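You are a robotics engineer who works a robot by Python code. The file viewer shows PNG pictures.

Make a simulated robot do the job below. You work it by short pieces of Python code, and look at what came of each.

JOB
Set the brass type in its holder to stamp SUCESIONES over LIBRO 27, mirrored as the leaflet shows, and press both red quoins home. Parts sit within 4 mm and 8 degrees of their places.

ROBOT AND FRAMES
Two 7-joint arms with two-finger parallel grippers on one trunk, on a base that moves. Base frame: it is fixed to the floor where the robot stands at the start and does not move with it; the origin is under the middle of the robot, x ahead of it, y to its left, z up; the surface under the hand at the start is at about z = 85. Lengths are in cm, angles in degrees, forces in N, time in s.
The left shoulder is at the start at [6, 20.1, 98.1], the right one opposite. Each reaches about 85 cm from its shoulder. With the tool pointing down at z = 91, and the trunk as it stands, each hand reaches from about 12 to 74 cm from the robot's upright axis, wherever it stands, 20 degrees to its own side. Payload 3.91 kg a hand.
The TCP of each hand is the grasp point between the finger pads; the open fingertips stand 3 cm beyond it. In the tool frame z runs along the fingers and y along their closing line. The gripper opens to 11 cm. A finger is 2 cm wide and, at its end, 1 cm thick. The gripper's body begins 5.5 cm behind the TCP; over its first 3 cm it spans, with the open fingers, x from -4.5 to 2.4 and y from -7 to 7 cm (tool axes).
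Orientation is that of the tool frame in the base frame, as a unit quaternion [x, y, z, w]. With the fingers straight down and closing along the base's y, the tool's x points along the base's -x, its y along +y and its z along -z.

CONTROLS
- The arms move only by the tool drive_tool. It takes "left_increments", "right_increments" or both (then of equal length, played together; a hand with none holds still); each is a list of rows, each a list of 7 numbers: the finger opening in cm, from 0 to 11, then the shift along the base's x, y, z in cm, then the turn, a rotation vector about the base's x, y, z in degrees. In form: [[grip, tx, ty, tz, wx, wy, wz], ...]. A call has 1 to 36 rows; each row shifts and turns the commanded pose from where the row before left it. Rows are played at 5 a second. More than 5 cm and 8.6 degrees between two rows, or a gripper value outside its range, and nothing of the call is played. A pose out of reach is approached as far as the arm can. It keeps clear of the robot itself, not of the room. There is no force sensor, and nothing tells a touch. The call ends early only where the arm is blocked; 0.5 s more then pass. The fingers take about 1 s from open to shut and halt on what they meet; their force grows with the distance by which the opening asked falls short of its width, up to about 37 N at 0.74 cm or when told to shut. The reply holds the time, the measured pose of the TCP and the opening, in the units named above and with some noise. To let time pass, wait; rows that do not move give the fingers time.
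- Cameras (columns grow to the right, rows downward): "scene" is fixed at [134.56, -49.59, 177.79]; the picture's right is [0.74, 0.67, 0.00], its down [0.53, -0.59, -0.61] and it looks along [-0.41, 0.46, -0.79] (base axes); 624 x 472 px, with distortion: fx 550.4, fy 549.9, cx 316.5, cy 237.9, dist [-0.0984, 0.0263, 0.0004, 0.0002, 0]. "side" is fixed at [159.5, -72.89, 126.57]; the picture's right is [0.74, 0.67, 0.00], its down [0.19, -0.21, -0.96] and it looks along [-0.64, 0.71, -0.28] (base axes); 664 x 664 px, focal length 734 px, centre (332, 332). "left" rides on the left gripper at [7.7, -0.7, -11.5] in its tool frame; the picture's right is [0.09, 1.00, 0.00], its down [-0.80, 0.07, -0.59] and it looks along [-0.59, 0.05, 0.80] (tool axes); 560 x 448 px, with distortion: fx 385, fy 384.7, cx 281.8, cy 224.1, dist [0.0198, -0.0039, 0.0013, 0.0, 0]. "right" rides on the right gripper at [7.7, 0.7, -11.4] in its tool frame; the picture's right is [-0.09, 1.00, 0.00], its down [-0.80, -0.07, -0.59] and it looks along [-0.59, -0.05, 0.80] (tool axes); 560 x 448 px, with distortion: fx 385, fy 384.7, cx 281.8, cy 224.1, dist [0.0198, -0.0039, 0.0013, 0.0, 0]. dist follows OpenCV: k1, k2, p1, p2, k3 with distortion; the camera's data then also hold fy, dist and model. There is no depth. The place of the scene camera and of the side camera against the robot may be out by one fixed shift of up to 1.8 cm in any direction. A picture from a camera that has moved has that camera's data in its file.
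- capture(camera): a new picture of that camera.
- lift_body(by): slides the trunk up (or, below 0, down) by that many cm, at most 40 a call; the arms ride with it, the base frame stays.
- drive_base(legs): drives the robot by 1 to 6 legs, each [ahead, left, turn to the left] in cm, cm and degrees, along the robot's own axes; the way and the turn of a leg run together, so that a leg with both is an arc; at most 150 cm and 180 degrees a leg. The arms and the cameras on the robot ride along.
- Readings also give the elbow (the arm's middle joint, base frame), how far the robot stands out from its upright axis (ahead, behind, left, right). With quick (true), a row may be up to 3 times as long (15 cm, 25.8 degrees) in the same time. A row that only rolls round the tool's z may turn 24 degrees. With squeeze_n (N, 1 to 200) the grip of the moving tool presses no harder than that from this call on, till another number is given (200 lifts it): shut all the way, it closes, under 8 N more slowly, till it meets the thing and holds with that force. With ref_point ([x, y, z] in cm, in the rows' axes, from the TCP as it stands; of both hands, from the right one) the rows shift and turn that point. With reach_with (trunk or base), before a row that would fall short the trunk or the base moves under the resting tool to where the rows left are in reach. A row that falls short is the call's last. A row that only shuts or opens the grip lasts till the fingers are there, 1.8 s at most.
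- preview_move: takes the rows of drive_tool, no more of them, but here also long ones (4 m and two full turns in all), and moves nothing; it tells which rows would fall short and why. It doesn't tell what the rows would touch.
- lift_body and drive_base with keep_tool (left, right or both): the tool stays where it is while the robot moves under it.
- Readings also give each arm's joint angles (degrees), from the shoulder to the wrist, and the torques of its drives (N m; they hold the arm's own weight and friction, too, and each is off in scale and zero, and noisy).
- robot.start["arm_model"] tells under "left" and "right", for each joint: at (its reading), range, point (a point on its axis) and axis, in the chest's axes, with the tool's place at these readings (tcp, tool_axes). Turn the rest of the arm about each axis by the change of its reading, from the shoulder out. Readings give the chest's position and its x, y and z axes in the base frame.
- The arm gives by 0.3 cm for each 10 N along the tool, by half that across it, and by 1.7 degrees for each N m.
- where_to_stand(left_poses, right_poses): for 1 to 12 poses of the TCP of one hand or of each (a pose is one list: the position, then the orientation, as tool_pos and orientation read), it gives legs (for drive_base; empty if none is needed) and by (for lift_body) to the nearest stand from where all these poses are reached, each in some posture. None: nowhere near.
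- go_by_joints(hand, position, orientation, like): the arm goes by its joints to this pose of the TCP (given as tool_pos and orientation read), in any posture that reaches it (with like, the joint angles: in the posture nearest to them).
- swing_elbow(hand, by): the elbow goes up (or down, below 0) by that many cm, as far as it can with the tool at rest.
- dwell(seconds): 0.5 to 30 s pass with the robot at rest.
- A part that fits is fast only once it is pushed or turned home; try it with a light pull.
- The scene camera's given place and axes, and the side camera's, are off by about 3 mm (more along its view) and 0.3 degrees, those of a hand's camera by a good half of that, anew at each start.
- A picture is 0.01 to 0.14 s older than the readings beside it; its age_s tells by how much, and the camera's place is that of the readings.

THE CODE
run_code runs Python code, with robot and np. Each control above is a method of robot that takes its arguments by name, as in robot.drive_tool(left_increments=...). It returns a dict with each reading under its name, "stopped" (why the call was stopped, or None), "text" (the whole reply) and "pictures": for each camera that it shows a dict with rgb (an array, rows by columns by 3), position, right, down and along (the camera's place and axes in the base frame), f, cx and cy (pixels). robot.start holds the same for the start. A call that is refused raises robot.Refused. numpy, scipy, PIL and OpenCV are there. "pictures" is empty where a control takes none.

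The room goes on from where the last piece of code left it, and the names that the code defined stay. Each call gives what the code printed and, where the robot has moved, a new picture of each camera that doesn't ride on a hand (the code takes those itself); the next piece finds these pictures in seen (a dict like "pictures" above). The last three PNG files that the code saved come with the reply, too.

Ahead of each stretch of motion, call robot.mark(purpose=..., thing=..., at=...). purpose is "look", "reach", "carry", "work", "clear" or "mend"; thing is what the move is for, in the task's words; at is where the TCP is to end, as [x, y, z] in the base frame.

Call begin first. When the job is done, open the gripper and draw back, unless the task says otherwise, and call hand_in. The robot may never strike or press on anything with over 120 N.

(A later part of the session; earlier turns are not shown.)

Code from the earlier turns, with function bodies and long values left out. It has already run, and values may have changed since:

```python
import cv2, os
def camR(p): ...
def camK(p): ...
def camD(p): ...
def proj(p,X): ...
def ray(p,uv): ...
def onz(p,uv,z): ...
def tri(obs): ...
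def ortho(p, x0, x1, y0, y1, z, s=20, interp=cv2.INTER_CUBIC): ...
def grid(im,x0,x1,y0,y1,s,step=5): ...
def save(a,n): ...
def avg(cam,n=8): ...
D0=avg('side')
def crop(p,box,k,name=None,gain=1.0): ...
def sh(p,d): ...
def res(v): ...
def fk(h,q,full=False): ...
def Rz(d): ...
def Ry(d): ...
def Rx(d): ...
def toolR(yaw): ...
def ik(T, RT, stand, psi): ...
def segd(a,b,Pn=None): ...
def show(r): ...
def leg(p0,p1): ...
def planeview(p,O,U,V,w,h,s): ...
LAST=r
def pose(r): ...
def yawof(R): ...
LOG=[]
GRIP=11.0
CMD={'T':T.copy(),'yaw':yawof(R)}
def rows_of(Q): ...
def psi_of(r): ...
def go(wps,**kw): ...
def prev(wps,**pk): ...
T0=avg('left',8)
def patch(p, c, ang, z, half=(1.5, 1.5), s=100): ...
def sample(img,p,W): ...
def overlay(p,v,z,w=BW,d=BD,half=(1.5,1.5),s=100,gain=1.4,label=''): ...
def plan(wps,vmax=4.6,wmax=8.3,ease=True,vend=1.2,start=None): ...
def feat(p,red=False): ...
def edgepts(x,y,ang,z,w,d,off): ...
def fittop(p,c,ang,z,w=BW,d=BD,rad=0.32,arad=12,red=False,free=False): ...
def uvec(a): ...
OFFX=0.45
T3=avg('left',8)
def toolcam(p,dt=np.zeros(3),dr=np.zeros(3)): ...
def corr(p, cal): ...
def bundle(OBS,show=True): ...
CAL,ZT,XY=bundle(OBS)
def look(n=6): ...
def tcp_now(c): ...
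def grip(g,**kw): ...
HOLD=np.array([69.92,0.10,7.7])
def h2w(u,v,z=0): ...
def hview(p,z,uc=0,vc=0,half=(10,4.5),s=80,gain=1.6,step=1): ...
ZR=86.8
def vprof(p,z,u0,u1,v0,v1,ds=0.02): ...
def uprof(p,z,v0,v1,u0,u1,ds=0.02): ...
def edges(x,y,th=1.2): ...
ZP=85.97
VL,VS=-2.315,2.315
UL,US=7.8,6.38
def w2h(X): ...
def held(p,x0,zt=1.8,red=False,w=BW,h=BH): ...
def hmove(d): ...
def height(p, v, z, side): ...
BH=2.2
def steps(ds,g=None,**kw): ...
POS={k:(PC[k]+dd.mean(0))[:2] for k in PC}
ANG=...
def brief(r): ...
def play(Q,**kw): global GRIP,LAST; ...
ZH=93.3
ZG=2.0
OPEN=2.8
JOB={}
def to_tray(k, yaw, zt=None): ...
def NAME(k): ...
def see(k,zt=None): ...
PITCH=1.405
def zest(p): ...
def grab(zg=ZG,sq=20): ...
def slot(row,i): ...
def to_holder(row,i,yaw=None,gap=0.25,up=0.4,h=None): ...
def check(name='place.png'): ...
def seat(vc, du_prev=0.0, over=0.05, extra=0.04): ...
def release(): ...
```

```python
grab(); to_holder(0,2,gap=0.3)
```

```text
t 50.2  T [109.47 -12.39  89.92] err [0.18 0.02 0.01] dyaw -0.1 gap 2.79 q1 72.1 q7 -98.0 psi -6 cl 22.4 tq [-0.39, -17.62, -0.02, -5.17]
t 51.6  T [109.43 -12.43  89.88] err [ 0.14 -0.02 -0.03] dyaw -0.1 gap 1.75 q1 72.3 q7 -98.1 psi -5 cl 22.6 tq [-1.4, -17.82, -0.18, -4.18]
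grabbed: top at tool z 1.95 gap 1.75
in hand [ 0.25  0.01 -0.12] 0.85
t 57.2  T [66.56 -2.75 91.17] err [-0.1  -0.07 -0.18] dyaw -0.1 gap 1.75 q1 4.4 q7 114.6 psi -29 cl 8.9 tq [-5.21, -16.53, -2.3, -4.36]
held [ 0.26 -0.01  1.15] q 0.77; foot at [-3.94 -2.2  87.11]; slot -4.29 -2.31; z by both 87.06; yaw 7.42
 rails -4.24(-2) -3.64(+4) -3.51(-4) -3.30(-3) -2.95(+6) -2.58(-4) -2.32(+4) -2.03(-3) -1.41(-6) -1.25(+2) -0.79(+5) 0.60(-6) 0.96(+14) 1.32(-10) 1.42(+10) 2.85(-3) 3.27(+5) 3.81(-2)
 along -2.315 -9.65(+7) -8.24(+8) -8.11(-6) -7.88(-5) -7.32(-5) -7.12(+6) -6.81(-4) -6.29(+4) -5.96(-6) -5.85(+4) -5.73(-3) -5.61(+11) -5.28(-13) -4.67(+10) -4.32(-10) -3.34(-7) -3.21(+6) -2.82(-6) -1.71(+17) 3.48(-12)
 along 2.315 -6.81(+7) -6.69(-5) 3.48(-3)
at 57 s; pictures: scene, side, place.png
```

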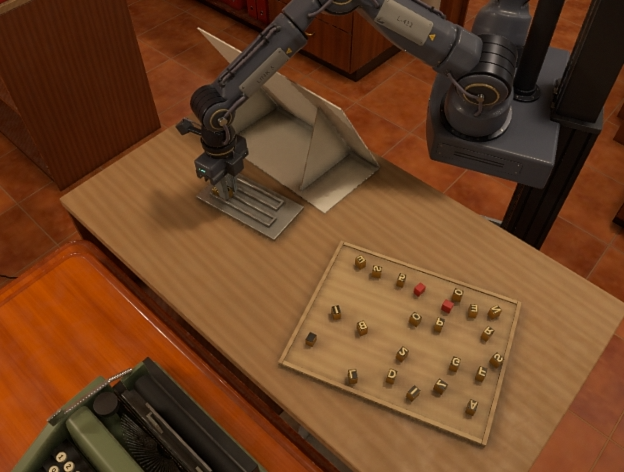

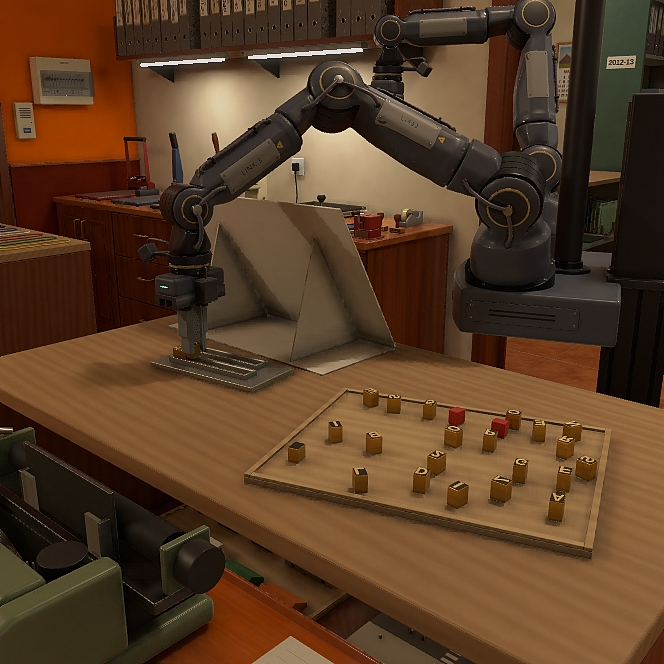

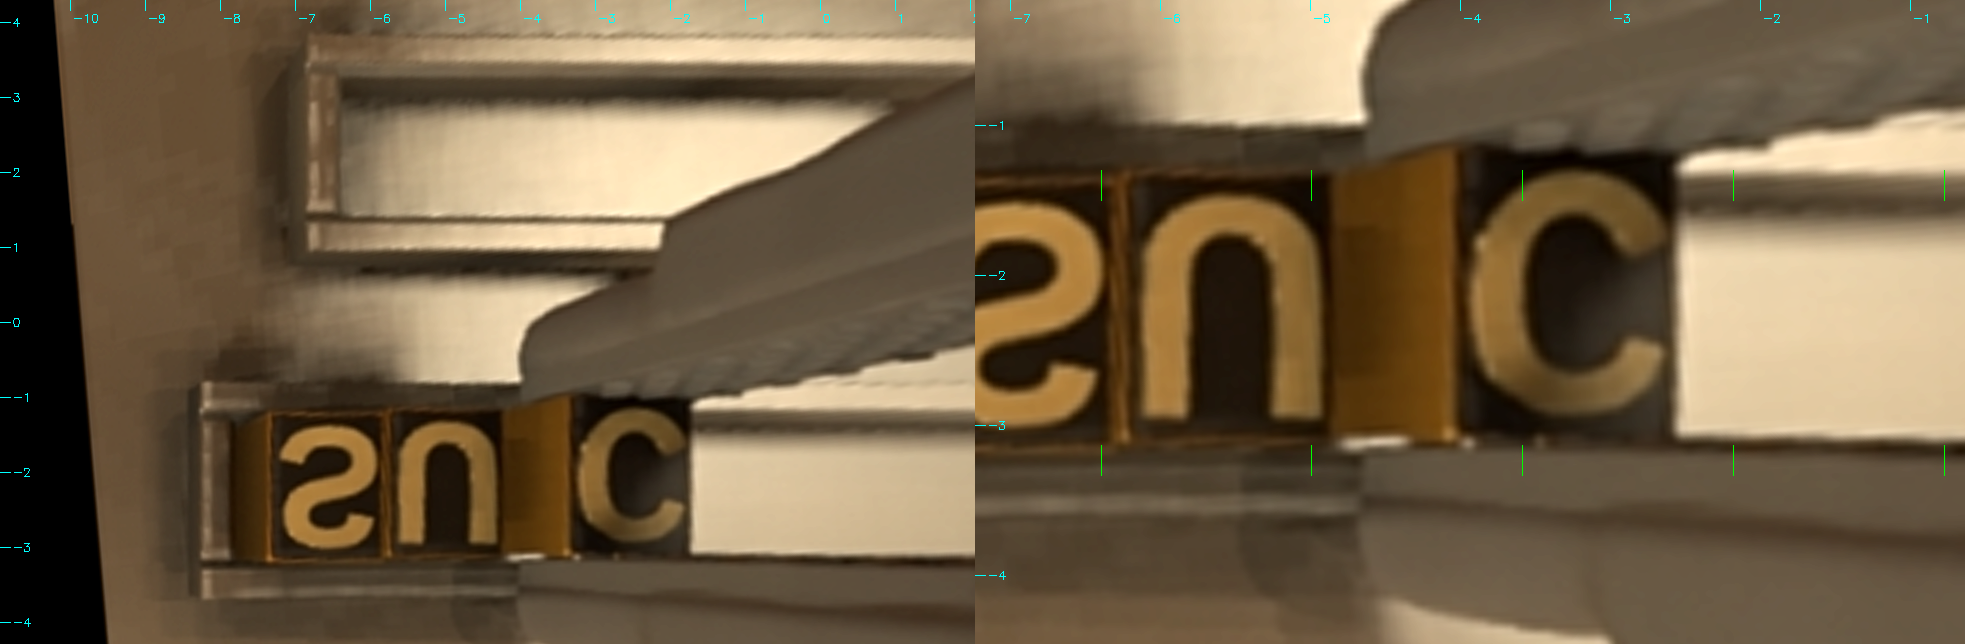

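```python
seat(-2.215,du_prev=0.15,over=0.10); release(); OFFX=0.55; to_tray('E1',257)
```

```text
seat: dv -0.01 gap 0.20 dz 1.13
t 58.7  T [66.38 -2.73 90.3 ] err [0.02 0.   0.08] dyaw 0.3 gap 1.75 q1 5.0 q7 115.2 psi -28 cl 8.4 tq [-6.07, -15.65, -2.0, -3.73]
held [ 0.25 -0.01  0.58] q 0.72; foot at [-4.12 -2.26 86.08]; slot -4.29 -2.31; z by both 86.11; yaw 8.00
 rails -3.68(+5) -3.56(-5) -3.34(-2) -3.18(-3) -3.01(+7) -2.77(-5) -2.61(-4) -2.39(+4) -2.10(-4) -1.69(+5) -1.42(-7) -1.28(+3) -1.20(-2) -0.40(+3) 0.51(-6) 0.91(+12) 1.26(-9) 1.36(+9) 2.78(-3) 3.20(+4) 3.76(-3)
 along -2.315 -9.97(+7) -8.26(+8) -8.14(-7) -7.90(-6) -7.37(+3) -7.29(-6) -7.11(+7) -6.78(-5) -6.25(+4) -5.92(-6) -5.82(+5) -5.74(-6) -5.62(+12) -5.28(-13) -4.67(+11) -4.32(-12) -4.05(-5) -3.92(+6) -3.57(-7) -2.53(+18) 2.33(-13)
 along 2.315 -6.84(+7) -6.72(-5) 2.28(-3)
t 59.6  T [66.35 -2.65 90.16] err [-0.01  0.08 -0.06] dyaw 0.3 gap 2.82 q1 4.9 q7 115.3 psi -29 cl 8.3 tq [-4.69, -16.38, -2.3, -4.36]
 released; tops -7.04(+2) -6.78(-2) -6.69(-3) -6.32(+6) -6.25(-5) -6.11(-3) -5.85(+6) -5.72(+3) -5.25(-6) -4.87(+6) -4.78(-6) -4.31(+6) -3.77(-4)
t 63.2  T [99.25  2.45 93.35] err [0.03 0.04 0.05] dyaw 0.1 gap 2.82 q1 40.5 q7 -22.4 psi -6 cl 17.2 tq [-1.33, -10.78, -0.24, -3.55]
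see E1 [ 99.35   3.11 255.55] q 0.75 moved [0.   0.17] dang -1.5
at 63 s; pictures: scene, side, seated.png, released.png, pick.png
```

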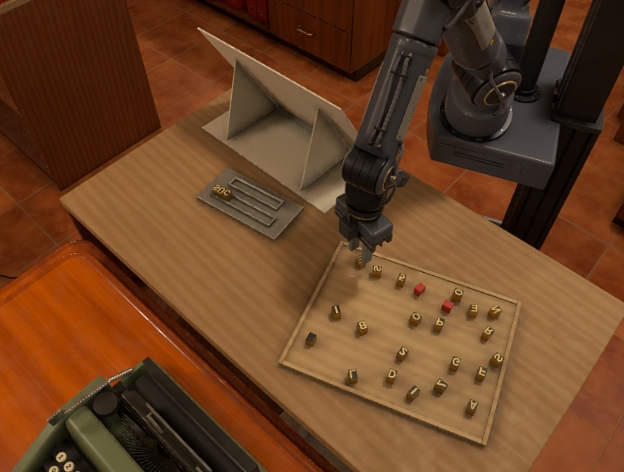

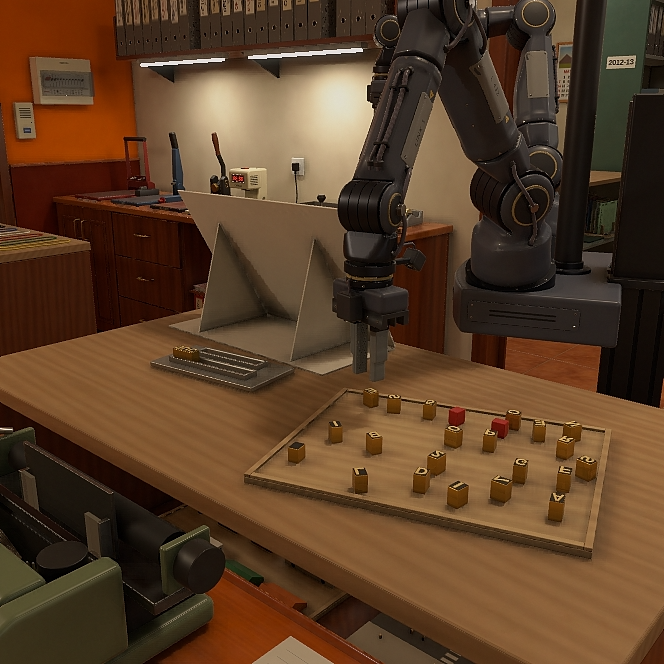

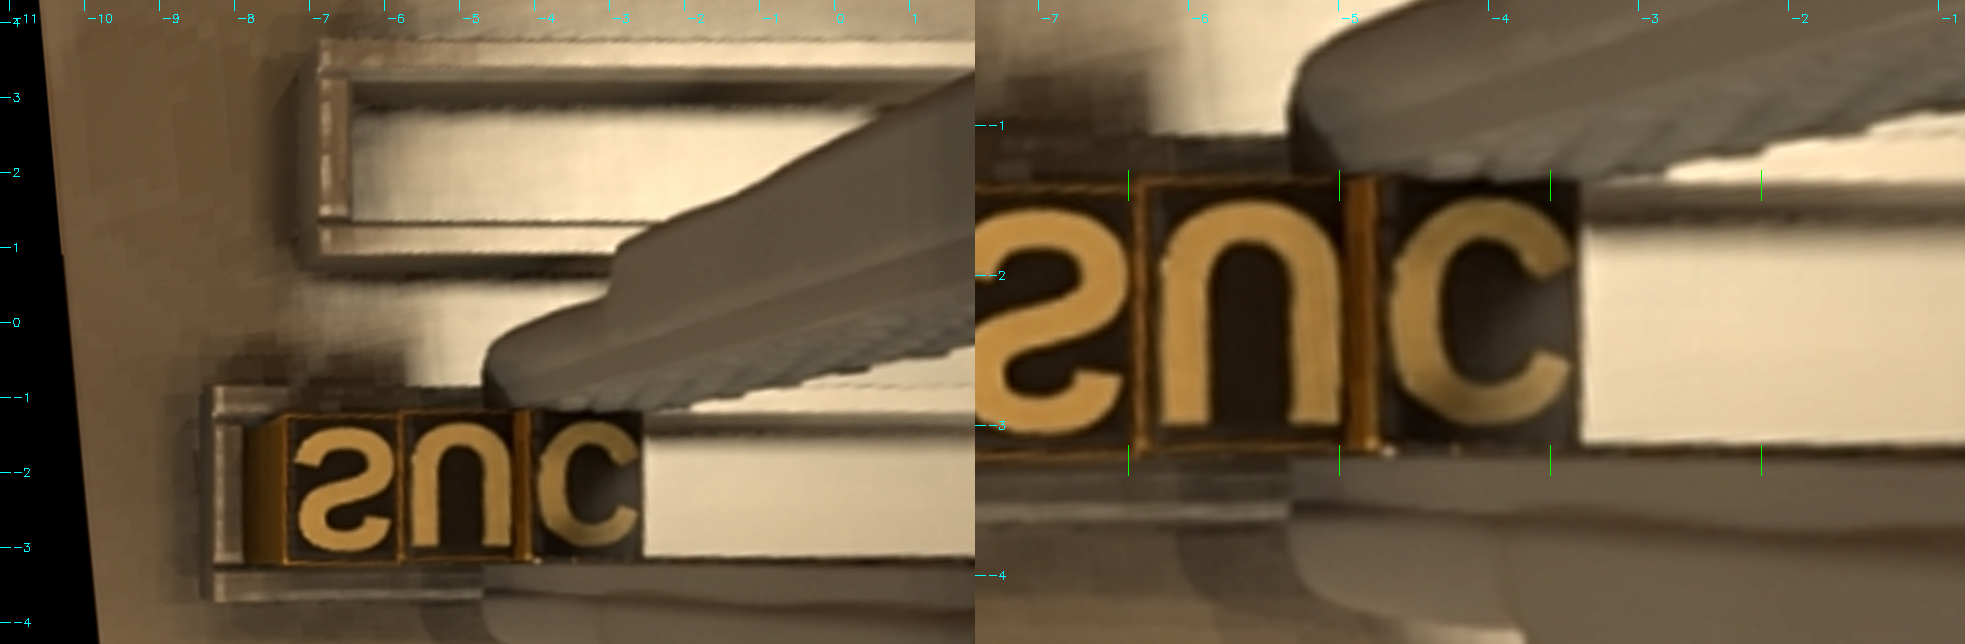

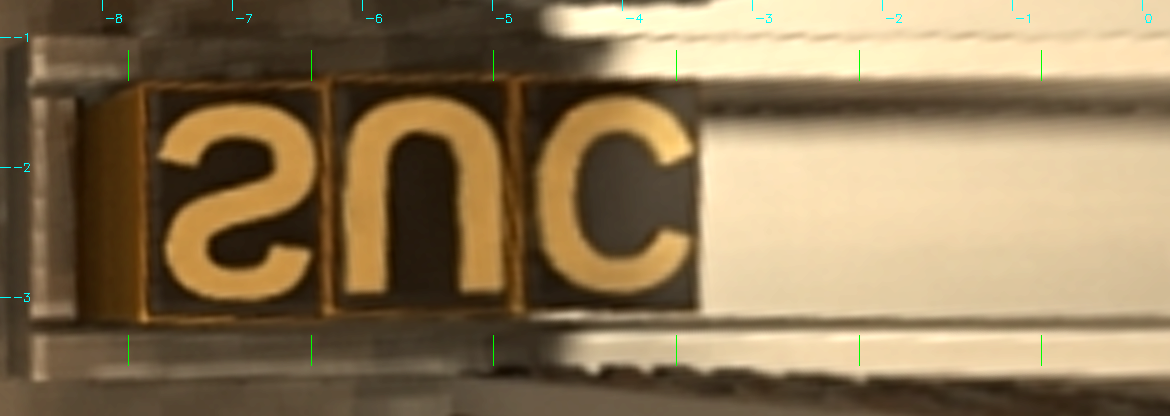

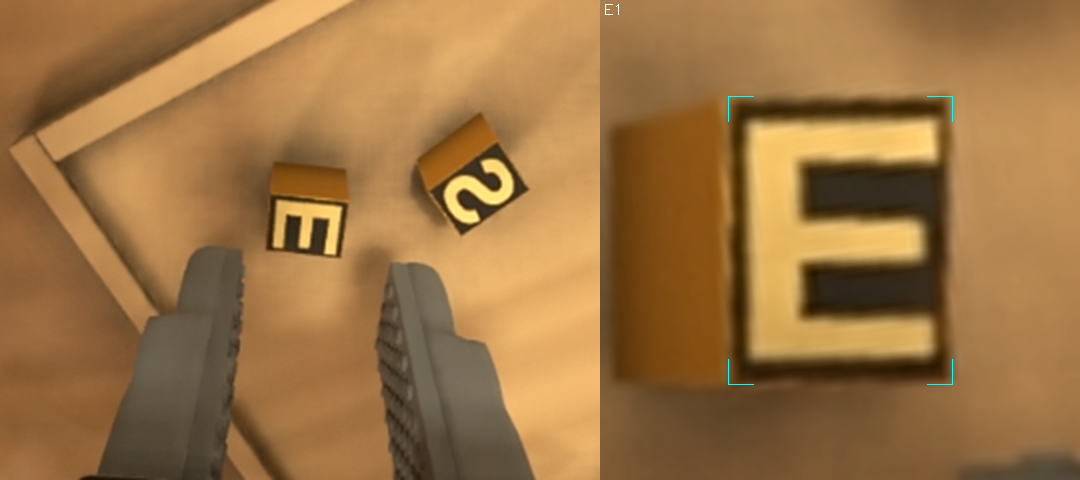

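```python
ANG.update({'P':18,'D':198,'5':198,'G':15,'F':15,'A':10})
GONE={'S2','U','C'}
def poly(c,ang,u0,u1,v0,v1,n=12):
    t=np.linspace(0,1,n); L=np.r_[np.c_[u0+(u1-u0)*t,np.full(n,v0)],np.c_[u0+(u1-u0)*t,np.full(n,v1)],np.c_[np.full(n,u0),v0+(v1-v0)*t],np.c_[np.full(n,u1),v0+(v1-v0)*t]]
    return np.array(c[:2])+L[:,:1]*uvec(ang)[:2]+L[:,1:]*uvec(ang+90)[:2]
def room(k,g,ang=None,gone=None):
    ang=ANG[k] if ang is None else ang; gone=GONE if gone is None else gone
    F=np.r_[poly(POS[k],ang,OFFX-1,OFFX+1,g/2,g/2+1.1),poly(POS[k],ang,OFFX-1,OFFX+1,-g/2-1.1,-g/2)]; o=[]
    for j in ANG:
        if j==k or j in gone: continue
        B=poly(POS[j],ANG[j],-.7,.7,-.9,.9); o.append((round(float(np.linalg.norm(F[:,None]-B[None],axis=2).min()),2),j))
    return sorted(o)[:2]
v,f=fittop(JOB['p'],POS['S1'],121,ZT); print(v,f); POS['S1']=v[:2]+(POS['E1']-JOB['v'][:2])*0; ANG['S1']=v[2]; POS['E1']=JOB['v'][:2]; ANG['E1']=JOB['v'][2]
gone=set(GONE)
for k in ['E1','S1','I1','O2','N','E2','S3','L','I2','B','R','O1','sp','2','7','Q1','Q2']:
    print(k,room(k,2.8,gone=gone),room(k,2.8,ANG[k]+180,gone=gone)); gone.add(k)
c0=corr(T0,CAL)
v,f=fittop(c0,POS['Q2'],97,ZT,red=True,free=True); print(v,f)
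a=np.hstack([crop(T3,(0,5,70,90),9,gain=1.2),crop(T0,(115,5,185,70),9,gain=1.2)[np.r_[0:585,np.full(180,584)]]]); save(a,'a.png')
b=np.hstack([overlay(JOB['p'],np.r_[POS['S1'],ANG['S1']],ZT,s=160),overlay(c0,np.r_[v[:2],v[2]],ZT,s=160,gain=1.1)]); save(b,'b.png')
crop(D0,(440,400,520,445),16,'c.png',1.4)
```

```text
[103.28   3.45 120.7 ] 0.766801022412047
E1 [(0.57, 'S1'), (5.75, '5')] [(0.09, 'S1'), (5.16, '5')]
S1 [(1.72, '5'), (5.61, 'Q1')] [(1.5, '5'), (5.22, 'Q1')]
I1 [(1.13, '7'), (3.36, 'D')] [(1.6, '7'), (2.27, 'D')]
O2 [(0.86, 'P'), (3.25, 'Q1')] [(1.23, 'P'), (4.35, 'Q1')]
N [(0.81, 'R'), (1.18, 'E2')] [(0.51, 'E2'), (1.57, 'R')]
E2 [(0.61, 'O1'), (2.21, 'R')] [(1.3, 'R'), (1.67, 'O1')]
S3 [(1.54, 'R'), (2.71, 'F')] [(1.65, 'F'), (2.49, 'R')]
L [(4.06, 'D'), (5.8, 'B')] [(5.16, 'D'), (6.19, 'B')]
I2 [(1.93, 'B'), (4.39, 'sp')] [(2.96, 'B'), (3.42, 'sp')]
B [(5.59, '2'), (6.89, 'sp')] [(5.09, '2'), (7.03, 'D')]
R [(4.55, 'F'), (5.63, 'G')] [(4.95, 'F'), (5.63, 'G')]
O1 [(1.94, 'Q2'), (3.75, 'Q1')] [(0.84, 'Q2'), (3.68, 'Q1')]
sp [(13.62, '2'), (13.64, 'D')] [(14.72, '2'), (14.73, 'D')]
2 [(1.11, 'D'), (5.86, 'P')] [(1.4, 'D'), (5.9, 'P')]
7 [(2.94, 'A'), (3.82, 'G')] [(2.74, 'G'), (2.88, 'A')]
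Q1 [(2.6, '5'), (3.62, 'Q2')] [(1.5, '5'), (4.72, 'Q2')]
Q2 [(2.79, 'P'), (6.93, '5')] [(1.71, 'P'), (6.93, '5')]
[118.22   6.18  97.54   1.5    1.89] 0.6587573321165284
at 63 s; pictures: a.png, b.png, c.png
```

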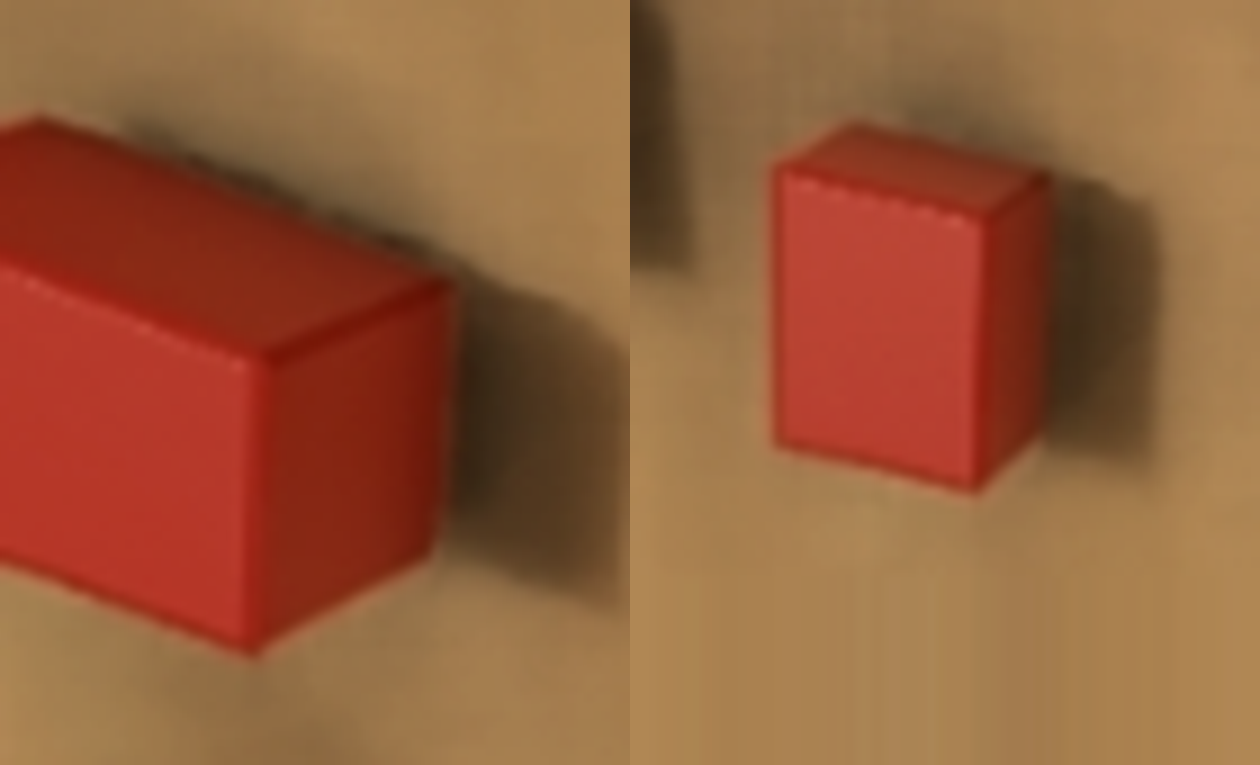

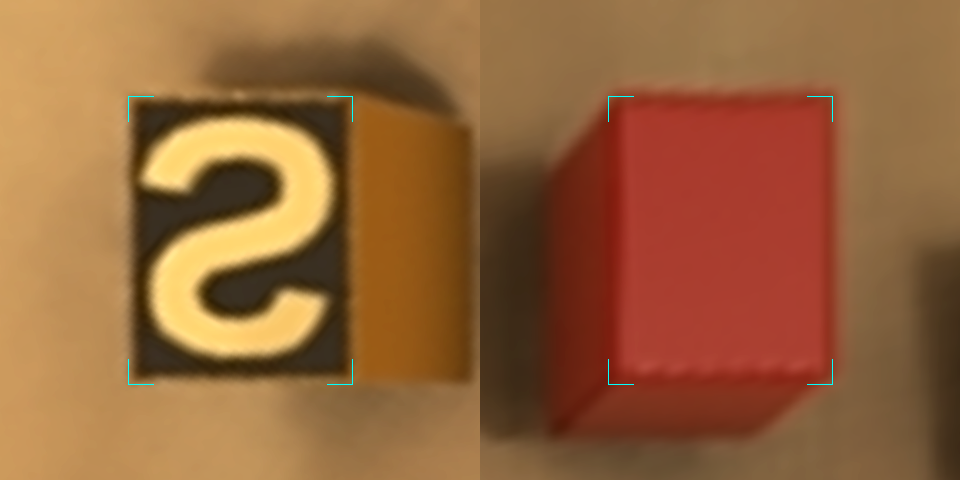

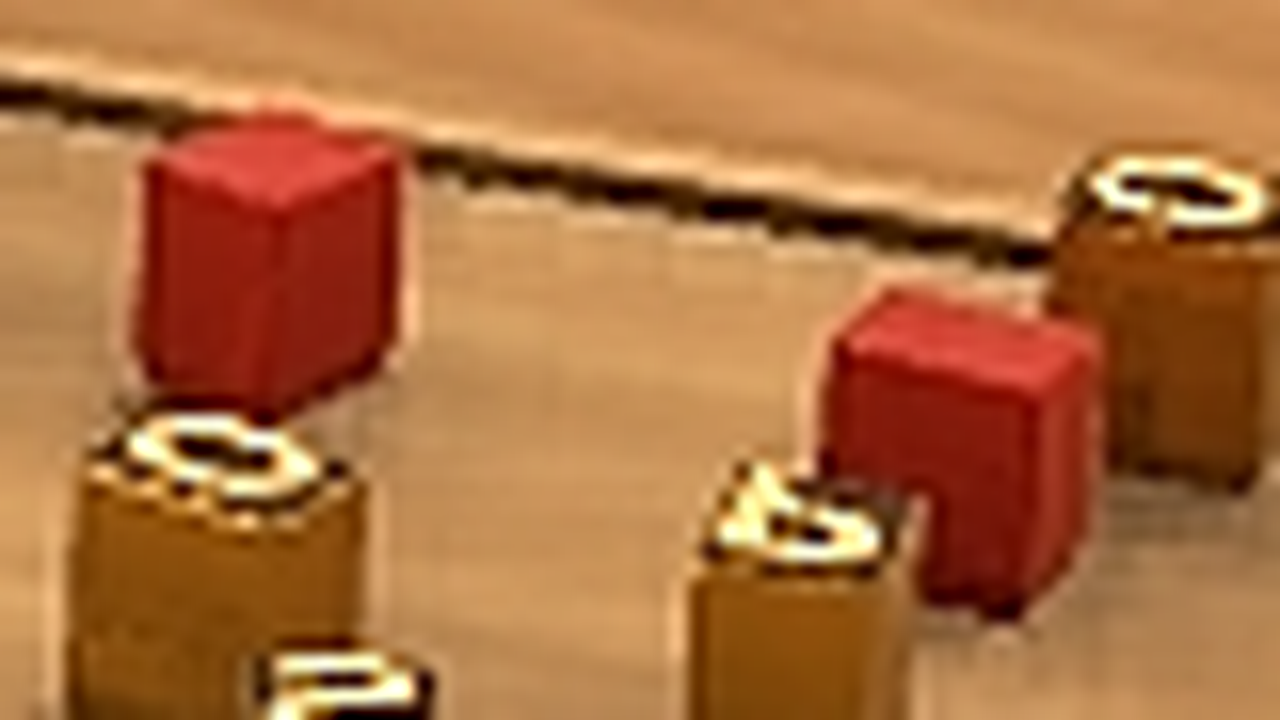

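```python
grab(); GONE.add('E1'); to_holder(0,3,gap=0.3)
```

```text
t 64.1  T [98.98  2.57 89.88] err [-0.05  0.09 -0.01] dyaw 0.1 gap 2.82 q1 44.1 q7 -25.9 psi -7 cl 15.8 tq [-1.2, -11.87, -0.38, -2.87]
t 65.1  T [99.02  2.54 89.89] err [-0.01  0.06  0.  ] dyaw 0.1 gap 1.71 q1 44.1 q7 -25.8 psi -6 cl 15.9 tq [-1.64, -11.77, -0.59, -3.56]
grabbed: top at tool z 1.96 gap 1.71
in hand [0.56 0.   0.58] 0.76
t 69.0  T [68.5  -2.44 91.5 ] err [0.14 0.01 0.14] dyaw -0.0 gap 1.71 q1 3.8 q7 112.2 psi -29 cl 9.3 tq [-5.12, -15.86, -2.55, -4.06]
held [0.58 0.01 0.89] q 0.78; foot at [-2.46 -2.13 87.24]; slot -2.88 -2.31; z by both 87.29; yaw 7.72
 rails -4.24(-2) -3.65(+5) -3.53(-4) -3.31(-3) -3.10(-3) -2.95(+5) -1.42(-4) -1.23(+4) -1.15(-3) -0.81(+4) -0.69(+3) -0.35(+2) 0.58(-8) 0.95(+19) 1.29(-14) 1.39(+15) 2.86(-6) 3.25(+6) 3.45(+5) 3.75(-5) 3.83(+3)
 along -2.315 -7.84(+7) -7.62(-8) -7.44(+8) -7.12(-5) -6.59(+5) -6.27(-8) -6.16(+8) -6.09(-7) -5.97(+14) -5.64(-17) -5.03(+14) -4.69(-14) -4.60(+4) -4.50(-4) -4.36(+7) -4.05(-7) -3.15(-4) -3.02(+3) -1.86(-7) -1.74(+10) -1.32(-5) -0.22(+20) 5.41(-12)
 along 2.315 -6.92(+8) -6.82(-6) -6.48(-6) 5.38(-3)
at 69 s; pictures: scene, side, place.png
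```

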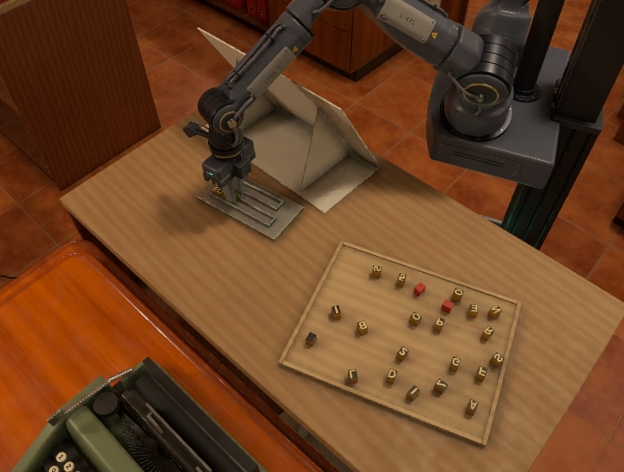

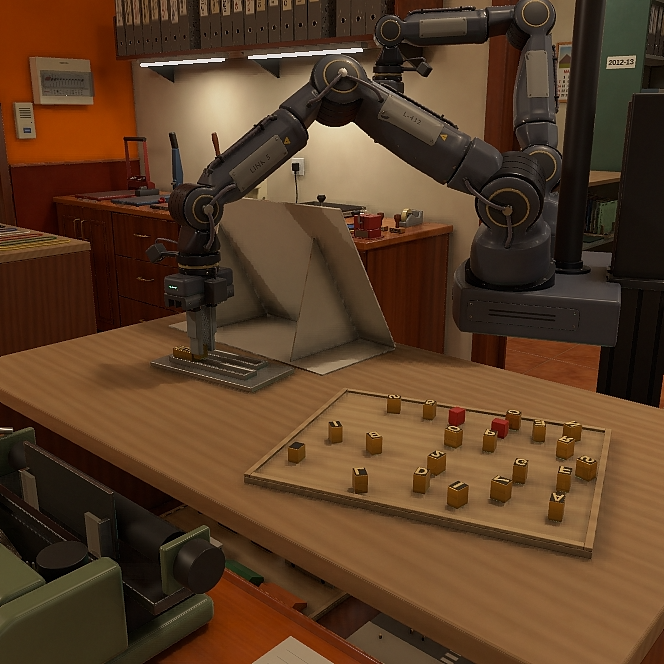

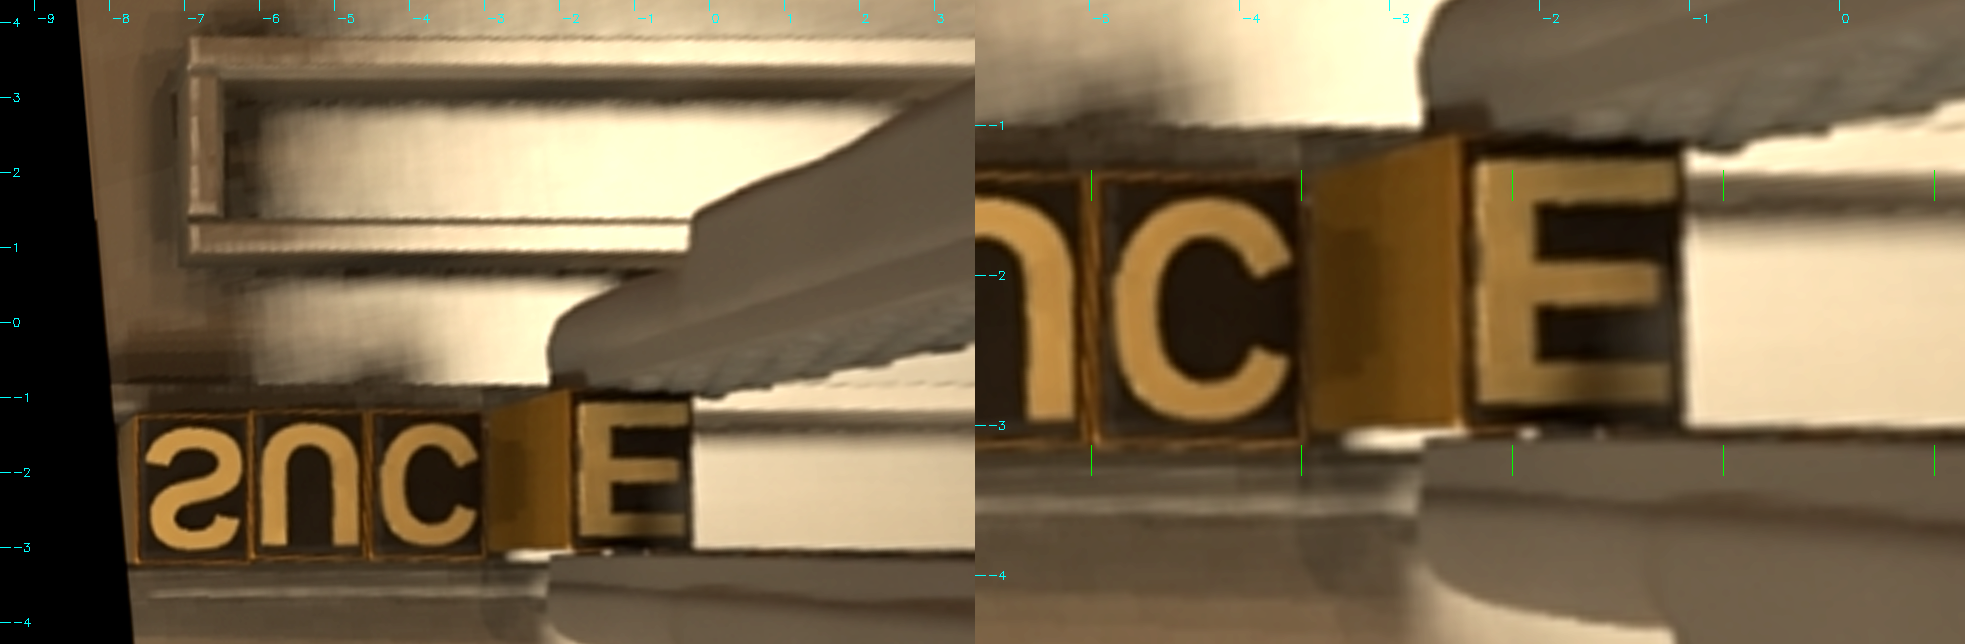

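```python
seat(-2.235,du_prev=0.03,over=0.2,extra=0.1); release(); to_tray('S1',300.7)
```

```text
seat: dv -0.11 gap 0.39 dz 1.42
t 70.7  T [67.98 -2.56 90.17] err [0.19 0.08 0.23] dyaw -0.0 gap 1.71 q1 5.2 q7 112.8 psi -28 cl 8.5 tq [-5.61, -14.36, -1.44, -5.36]
held [0.56 0.01 0.5 ] q 0.68; foot at [-2.88 -2.3  86.13]; slot -2.88 -2.31; z by both 86.07; yaw 7.67
 rails -3.70(+7) -3.57(-6) -3.17(+3) -3.11(-3) -2.96(+4) -1.63(+4) -1.34(-9) -1.19(+4) -1.12(-4) -0.72(+2) -0.38(+4) 0.56(-7) 0.99(+15) 1.12(-2) 1.32(-11) 1.42(+14) 2.87(-5) 3.31(+6) 3.53(+2) 3.83(-3)
 along -2.315 -8.40(+10) -8.25(+6) -8.16(-7) -7.91(-4) -7.51(-6) -7.32(+8) -7.00(-5) -6.45(+4) -6.12(-7) -6.02(+7) -5.94(-6) -5.83(+14) -5.49(-16) -4.85(+14) -4.51(-13) -4.37(-5) -4.23(+7) -3.91(-8) -2.89(+3) -2.81(-4) -2.70(+11) -2.32(-8) -1.30(+21) 3.97(-13)
 along 2.315 -6.83(+7) -6.72(-5) -6.39(-7) 3.94(-3)
t 71.6  T [67.69 -2.59 89.95] err [-0.1   0.05  0.01] dyaw -0.0 gap 2.81 q1 5.1 q7 112.7 psi -29 cl 8.2 tq [-5.44, -16.28, -2.39, -3.93]
 released; tops -4.98(+5) -4.90(-5) -3.57(+6) -3.49(-5) -3.36(-2) -2.13(+4)
t 74.4  T [103.08   3.82  93.36] err [ 0.08 -0.1   0.06] dyaw -0.0 gap 2.81 q1 39.1 q7 7.2 psi -10 cl 19.4 tq [-0.44, -10.61, -0.87, -3.14]
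see S1 [103.14   3.38 120.96] q 0.74 moved [-0.14 -0.06] dang 0.3
at 74 s; pictures: scene, side, seated.png, released.png, pick.png
```

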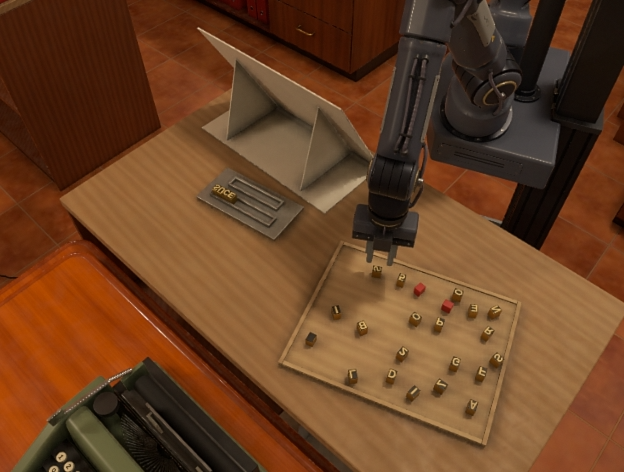

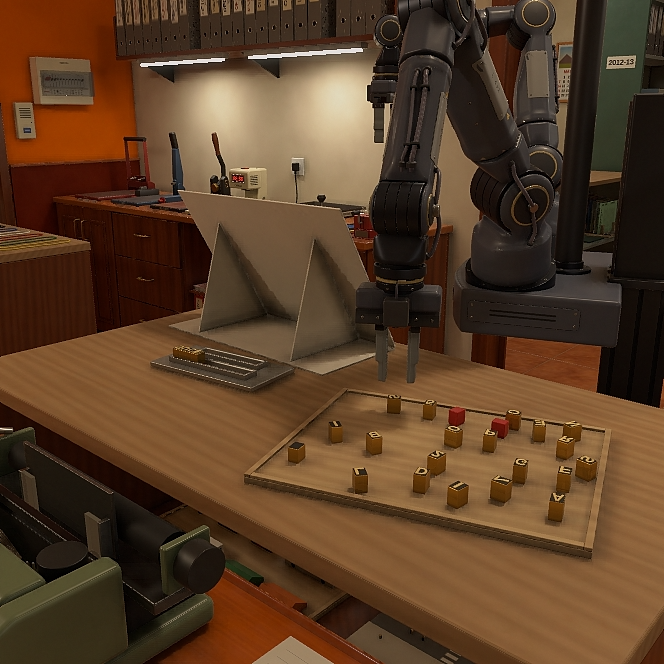

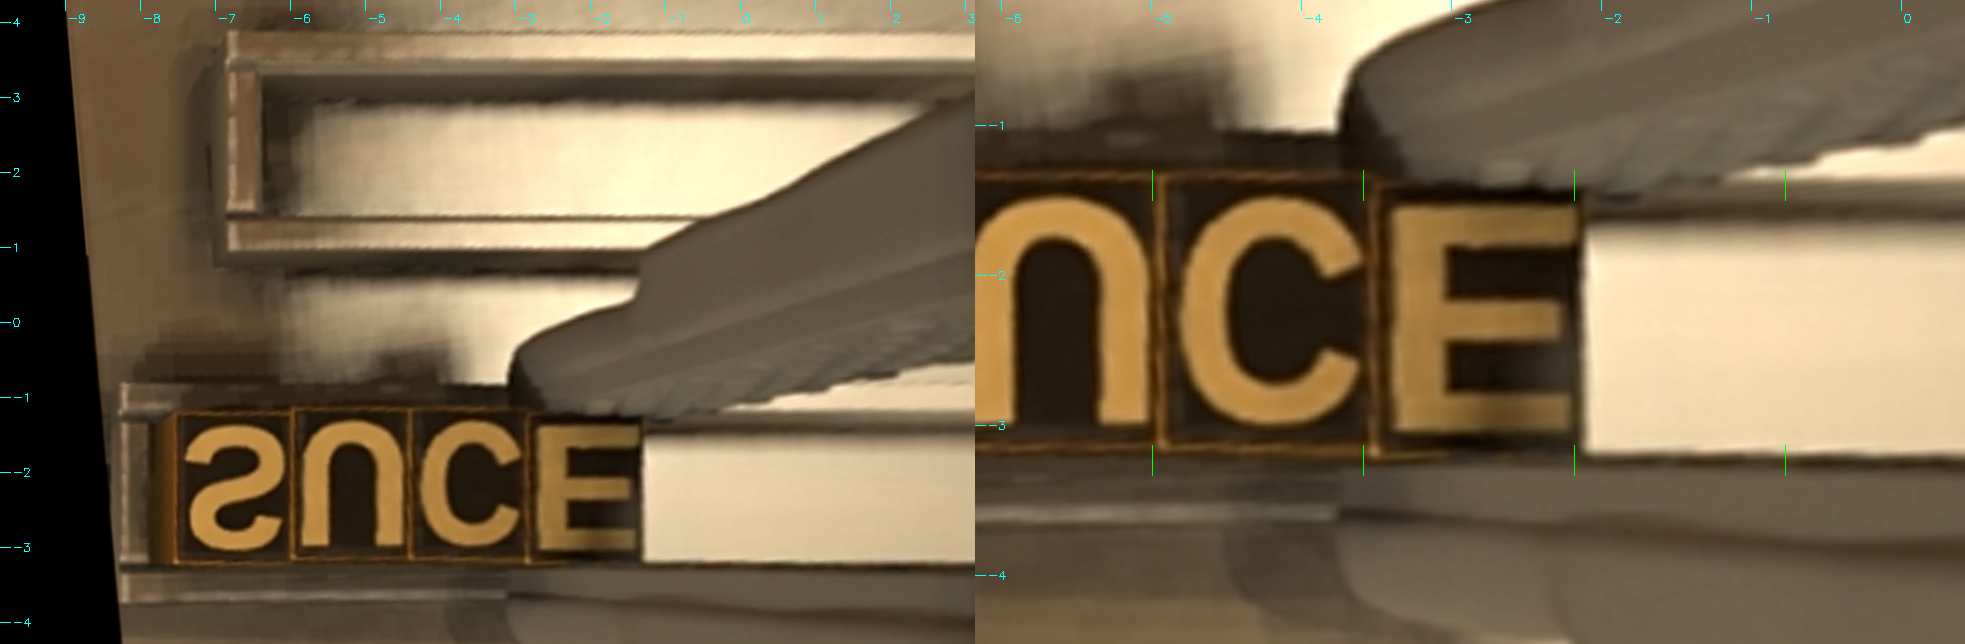

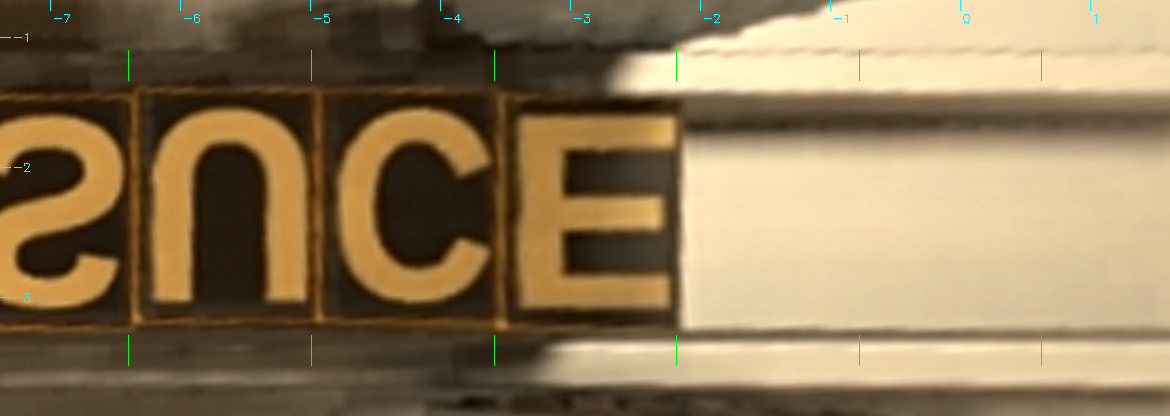

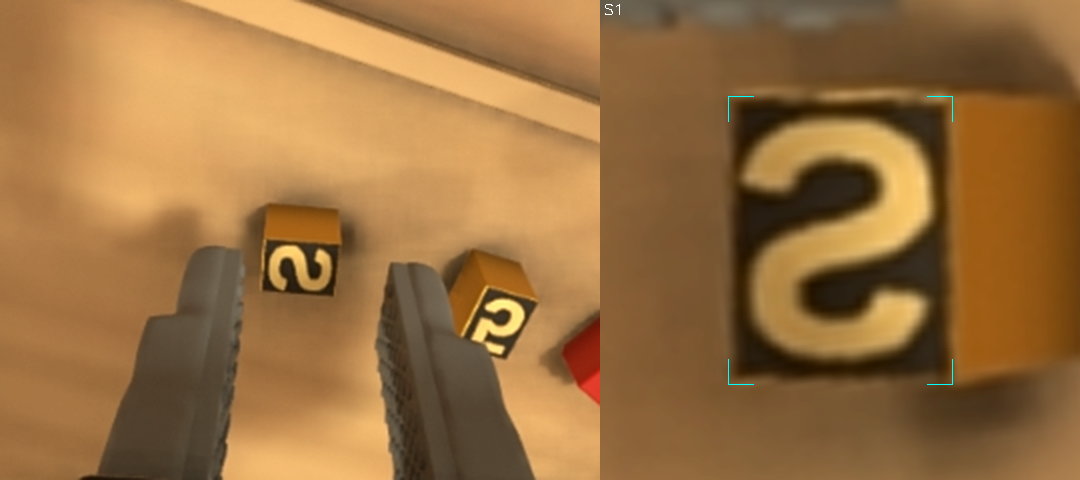

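```python
PITCH=1.402
grab(); GONE.add('S1'); to_holder(0,4,gap=0.25)
```

```text
t 75.4  T [102.78   3.9   89.84] err [ 0.02  0.04 -0.03] dyaw -0.0 gap 2.81 q1 44.0 q7 3.4 psi -12 cl 17.9 tq [-1.28, -11.89, -0.83, -3.0]
t 76.6  T [102.78   3.93  89.89] err [0.02 0.07 0.02] dyaw 0.1 gap 1.71 q1 43.4 q7 4.0 psi -12 cl 17.8 tq [-1.7, -12.24, -1.09, -2.44]
grabbed: top at tool z 1.93 gap 1.71
in hand [-0.63  0.    0.23] 0.85
t 80.6  T [69.68 -2.3  91.33] err [-0.07 -0.04 -0.  ] dyaw 0.2 gap 1.71 q1 24.0 q7 -43.9 psi 5 cl 11.5 tq [-4.27, -16.96, 1.06, -4.64]
held [-0.62  0.    0.53] q 0.70; foot at [-1.38 -2.32 87.06]; slot -1.49 -2.31; z by both 87.13; yaw 187.94
 rails -3.79(+5) -3.41(-8) -3.25(-4) -2.57(+3) -2.45(+3) -1.93(-3) -1.79(-2) -1.43(+4) -0.92(-5) 0.81(+6) 1.22(-2) 1.84(+2) 3.16(+7) 3.25(+7) 3.34(-7) 3.68(-7) 4.18(+2)
 along -2.315 -7.74(+7) -7.61(+3) -7.32(-8) -6.70(+7) -6.37(-8) -6.20(+6) -6.04(+5) -5.77(-6) -4.87(-4) -4.66(+7) -4.53(+4) -4.22(-6) -3.72(-4) -3.59(+4) -2.28(-4) -2.13(+8) 5.24(-7)
 along 2.315 -7.90(+4) -6.62(+8) -6.49(-7) -6.33(-7) -5.72(+3) 4.82(-5)
at 81 s; pictures: scene, side, place.png
```

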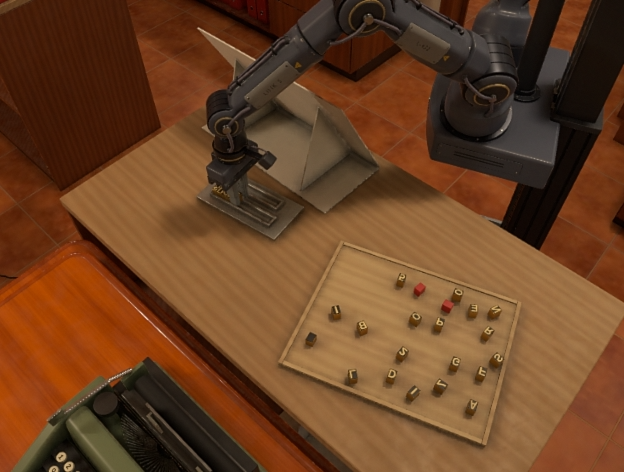

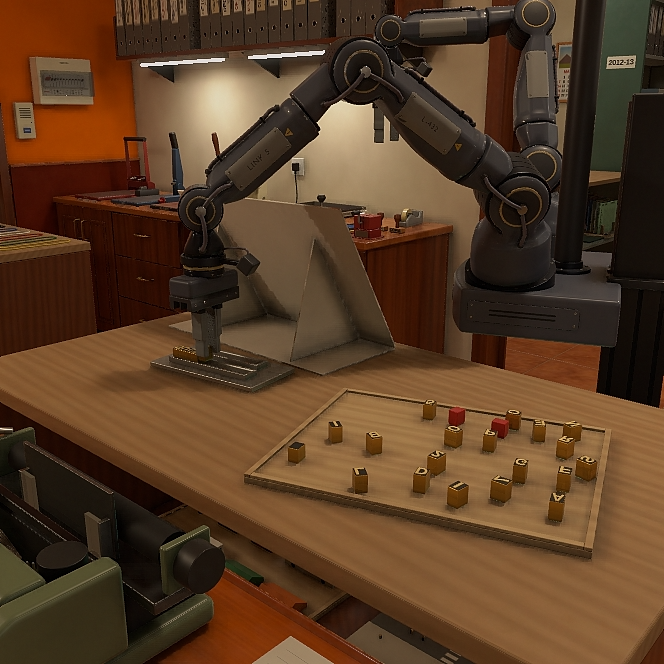

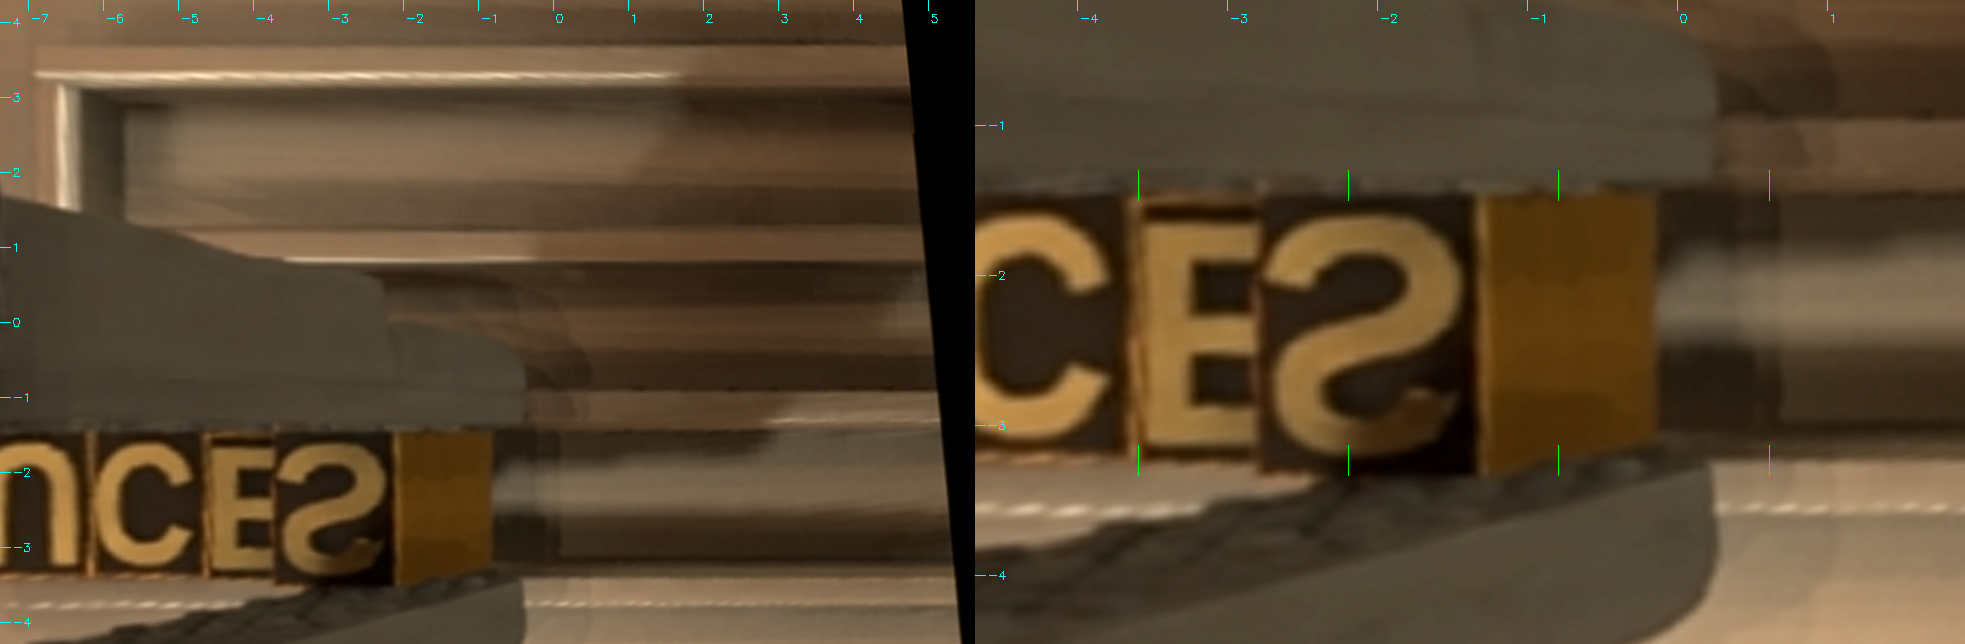

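```python
seat(-2.355,du_prev=-0.03,over=0.17,extra=0.06); release(); to_tray('I1',175)
```

```text
seat: dv -0.03 gap 0.14 dz 1.22
t 82.1  T [69.52 -2.41 90.13] err [ 0.07 -0.07  0.01] dyaw 0.2 gap 1.71 q1 24.5 q7 -43.9 psi 5 cl 11.1 tq [-4.51, -16.53, 0.75, -4.73]
held [-0.61  0.    0.82] q 0.62; foot at [-1.63 -2.37 86.02]; slot -1.49 -2.31; z by both 86.01; yaw 187.94
 rails -3.77(+3) -3.68(-3) -3.39(-5) -3.23(-3) -1.41(+4) -0.89(-4) -0.36(+2) 0.25(-2) 0.85(+5) 1.25(-2) 1.85(+2) 3.20(+7) 3.30(+6) 3.38(-7) 3.73(-7)
 along -2.315 -6.92(+8) -6.59(-9) -6.42(+7) -6.24(+5) -5.99(-6) -5.08(-5) -4.86(+8) -4.74(+5) -4.43(-7) -3.33(+4) -3.15(+5) -1.94(-4) -1.78(+8) -1.68(-3) 5.09(-7)
 along 2.315 -7.16(+6) -6.75(+10) -6.63(-7) -6.45(-7) -5.80(+4) 4.70(-4)
t 82.9  T [69.52 -2.43 90.13] err [ 0.07 -0.09  0.01] dyaw 0.2 gap 2.8 q1 24.5 q7 -43.9 psi 5 cl 11.1 tq [-4.62, -16.82, 0.87, -4.41]
 released; tops -3.79(+6) -3.70(-4) -2.39(+4) -2.27(-4) -0.92(+8) -0.84(-5)
t 86.5  T [124.21 -12.37  93.42] err [ 0.07 -0.05  0.12] dyaw 0.3 gap 2.8 q1 90.4 q7 -124.9 psi -8 cl 25.3 tq [0.27, -19.64, -0.96, -5.2]
see I1 [123.42 -12.19  -5.88] q 0.84 moved [-0.18  0.09] dang -0.9
at 86 s; pictures: scene, side, seated.png, released.png, pick.png
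```

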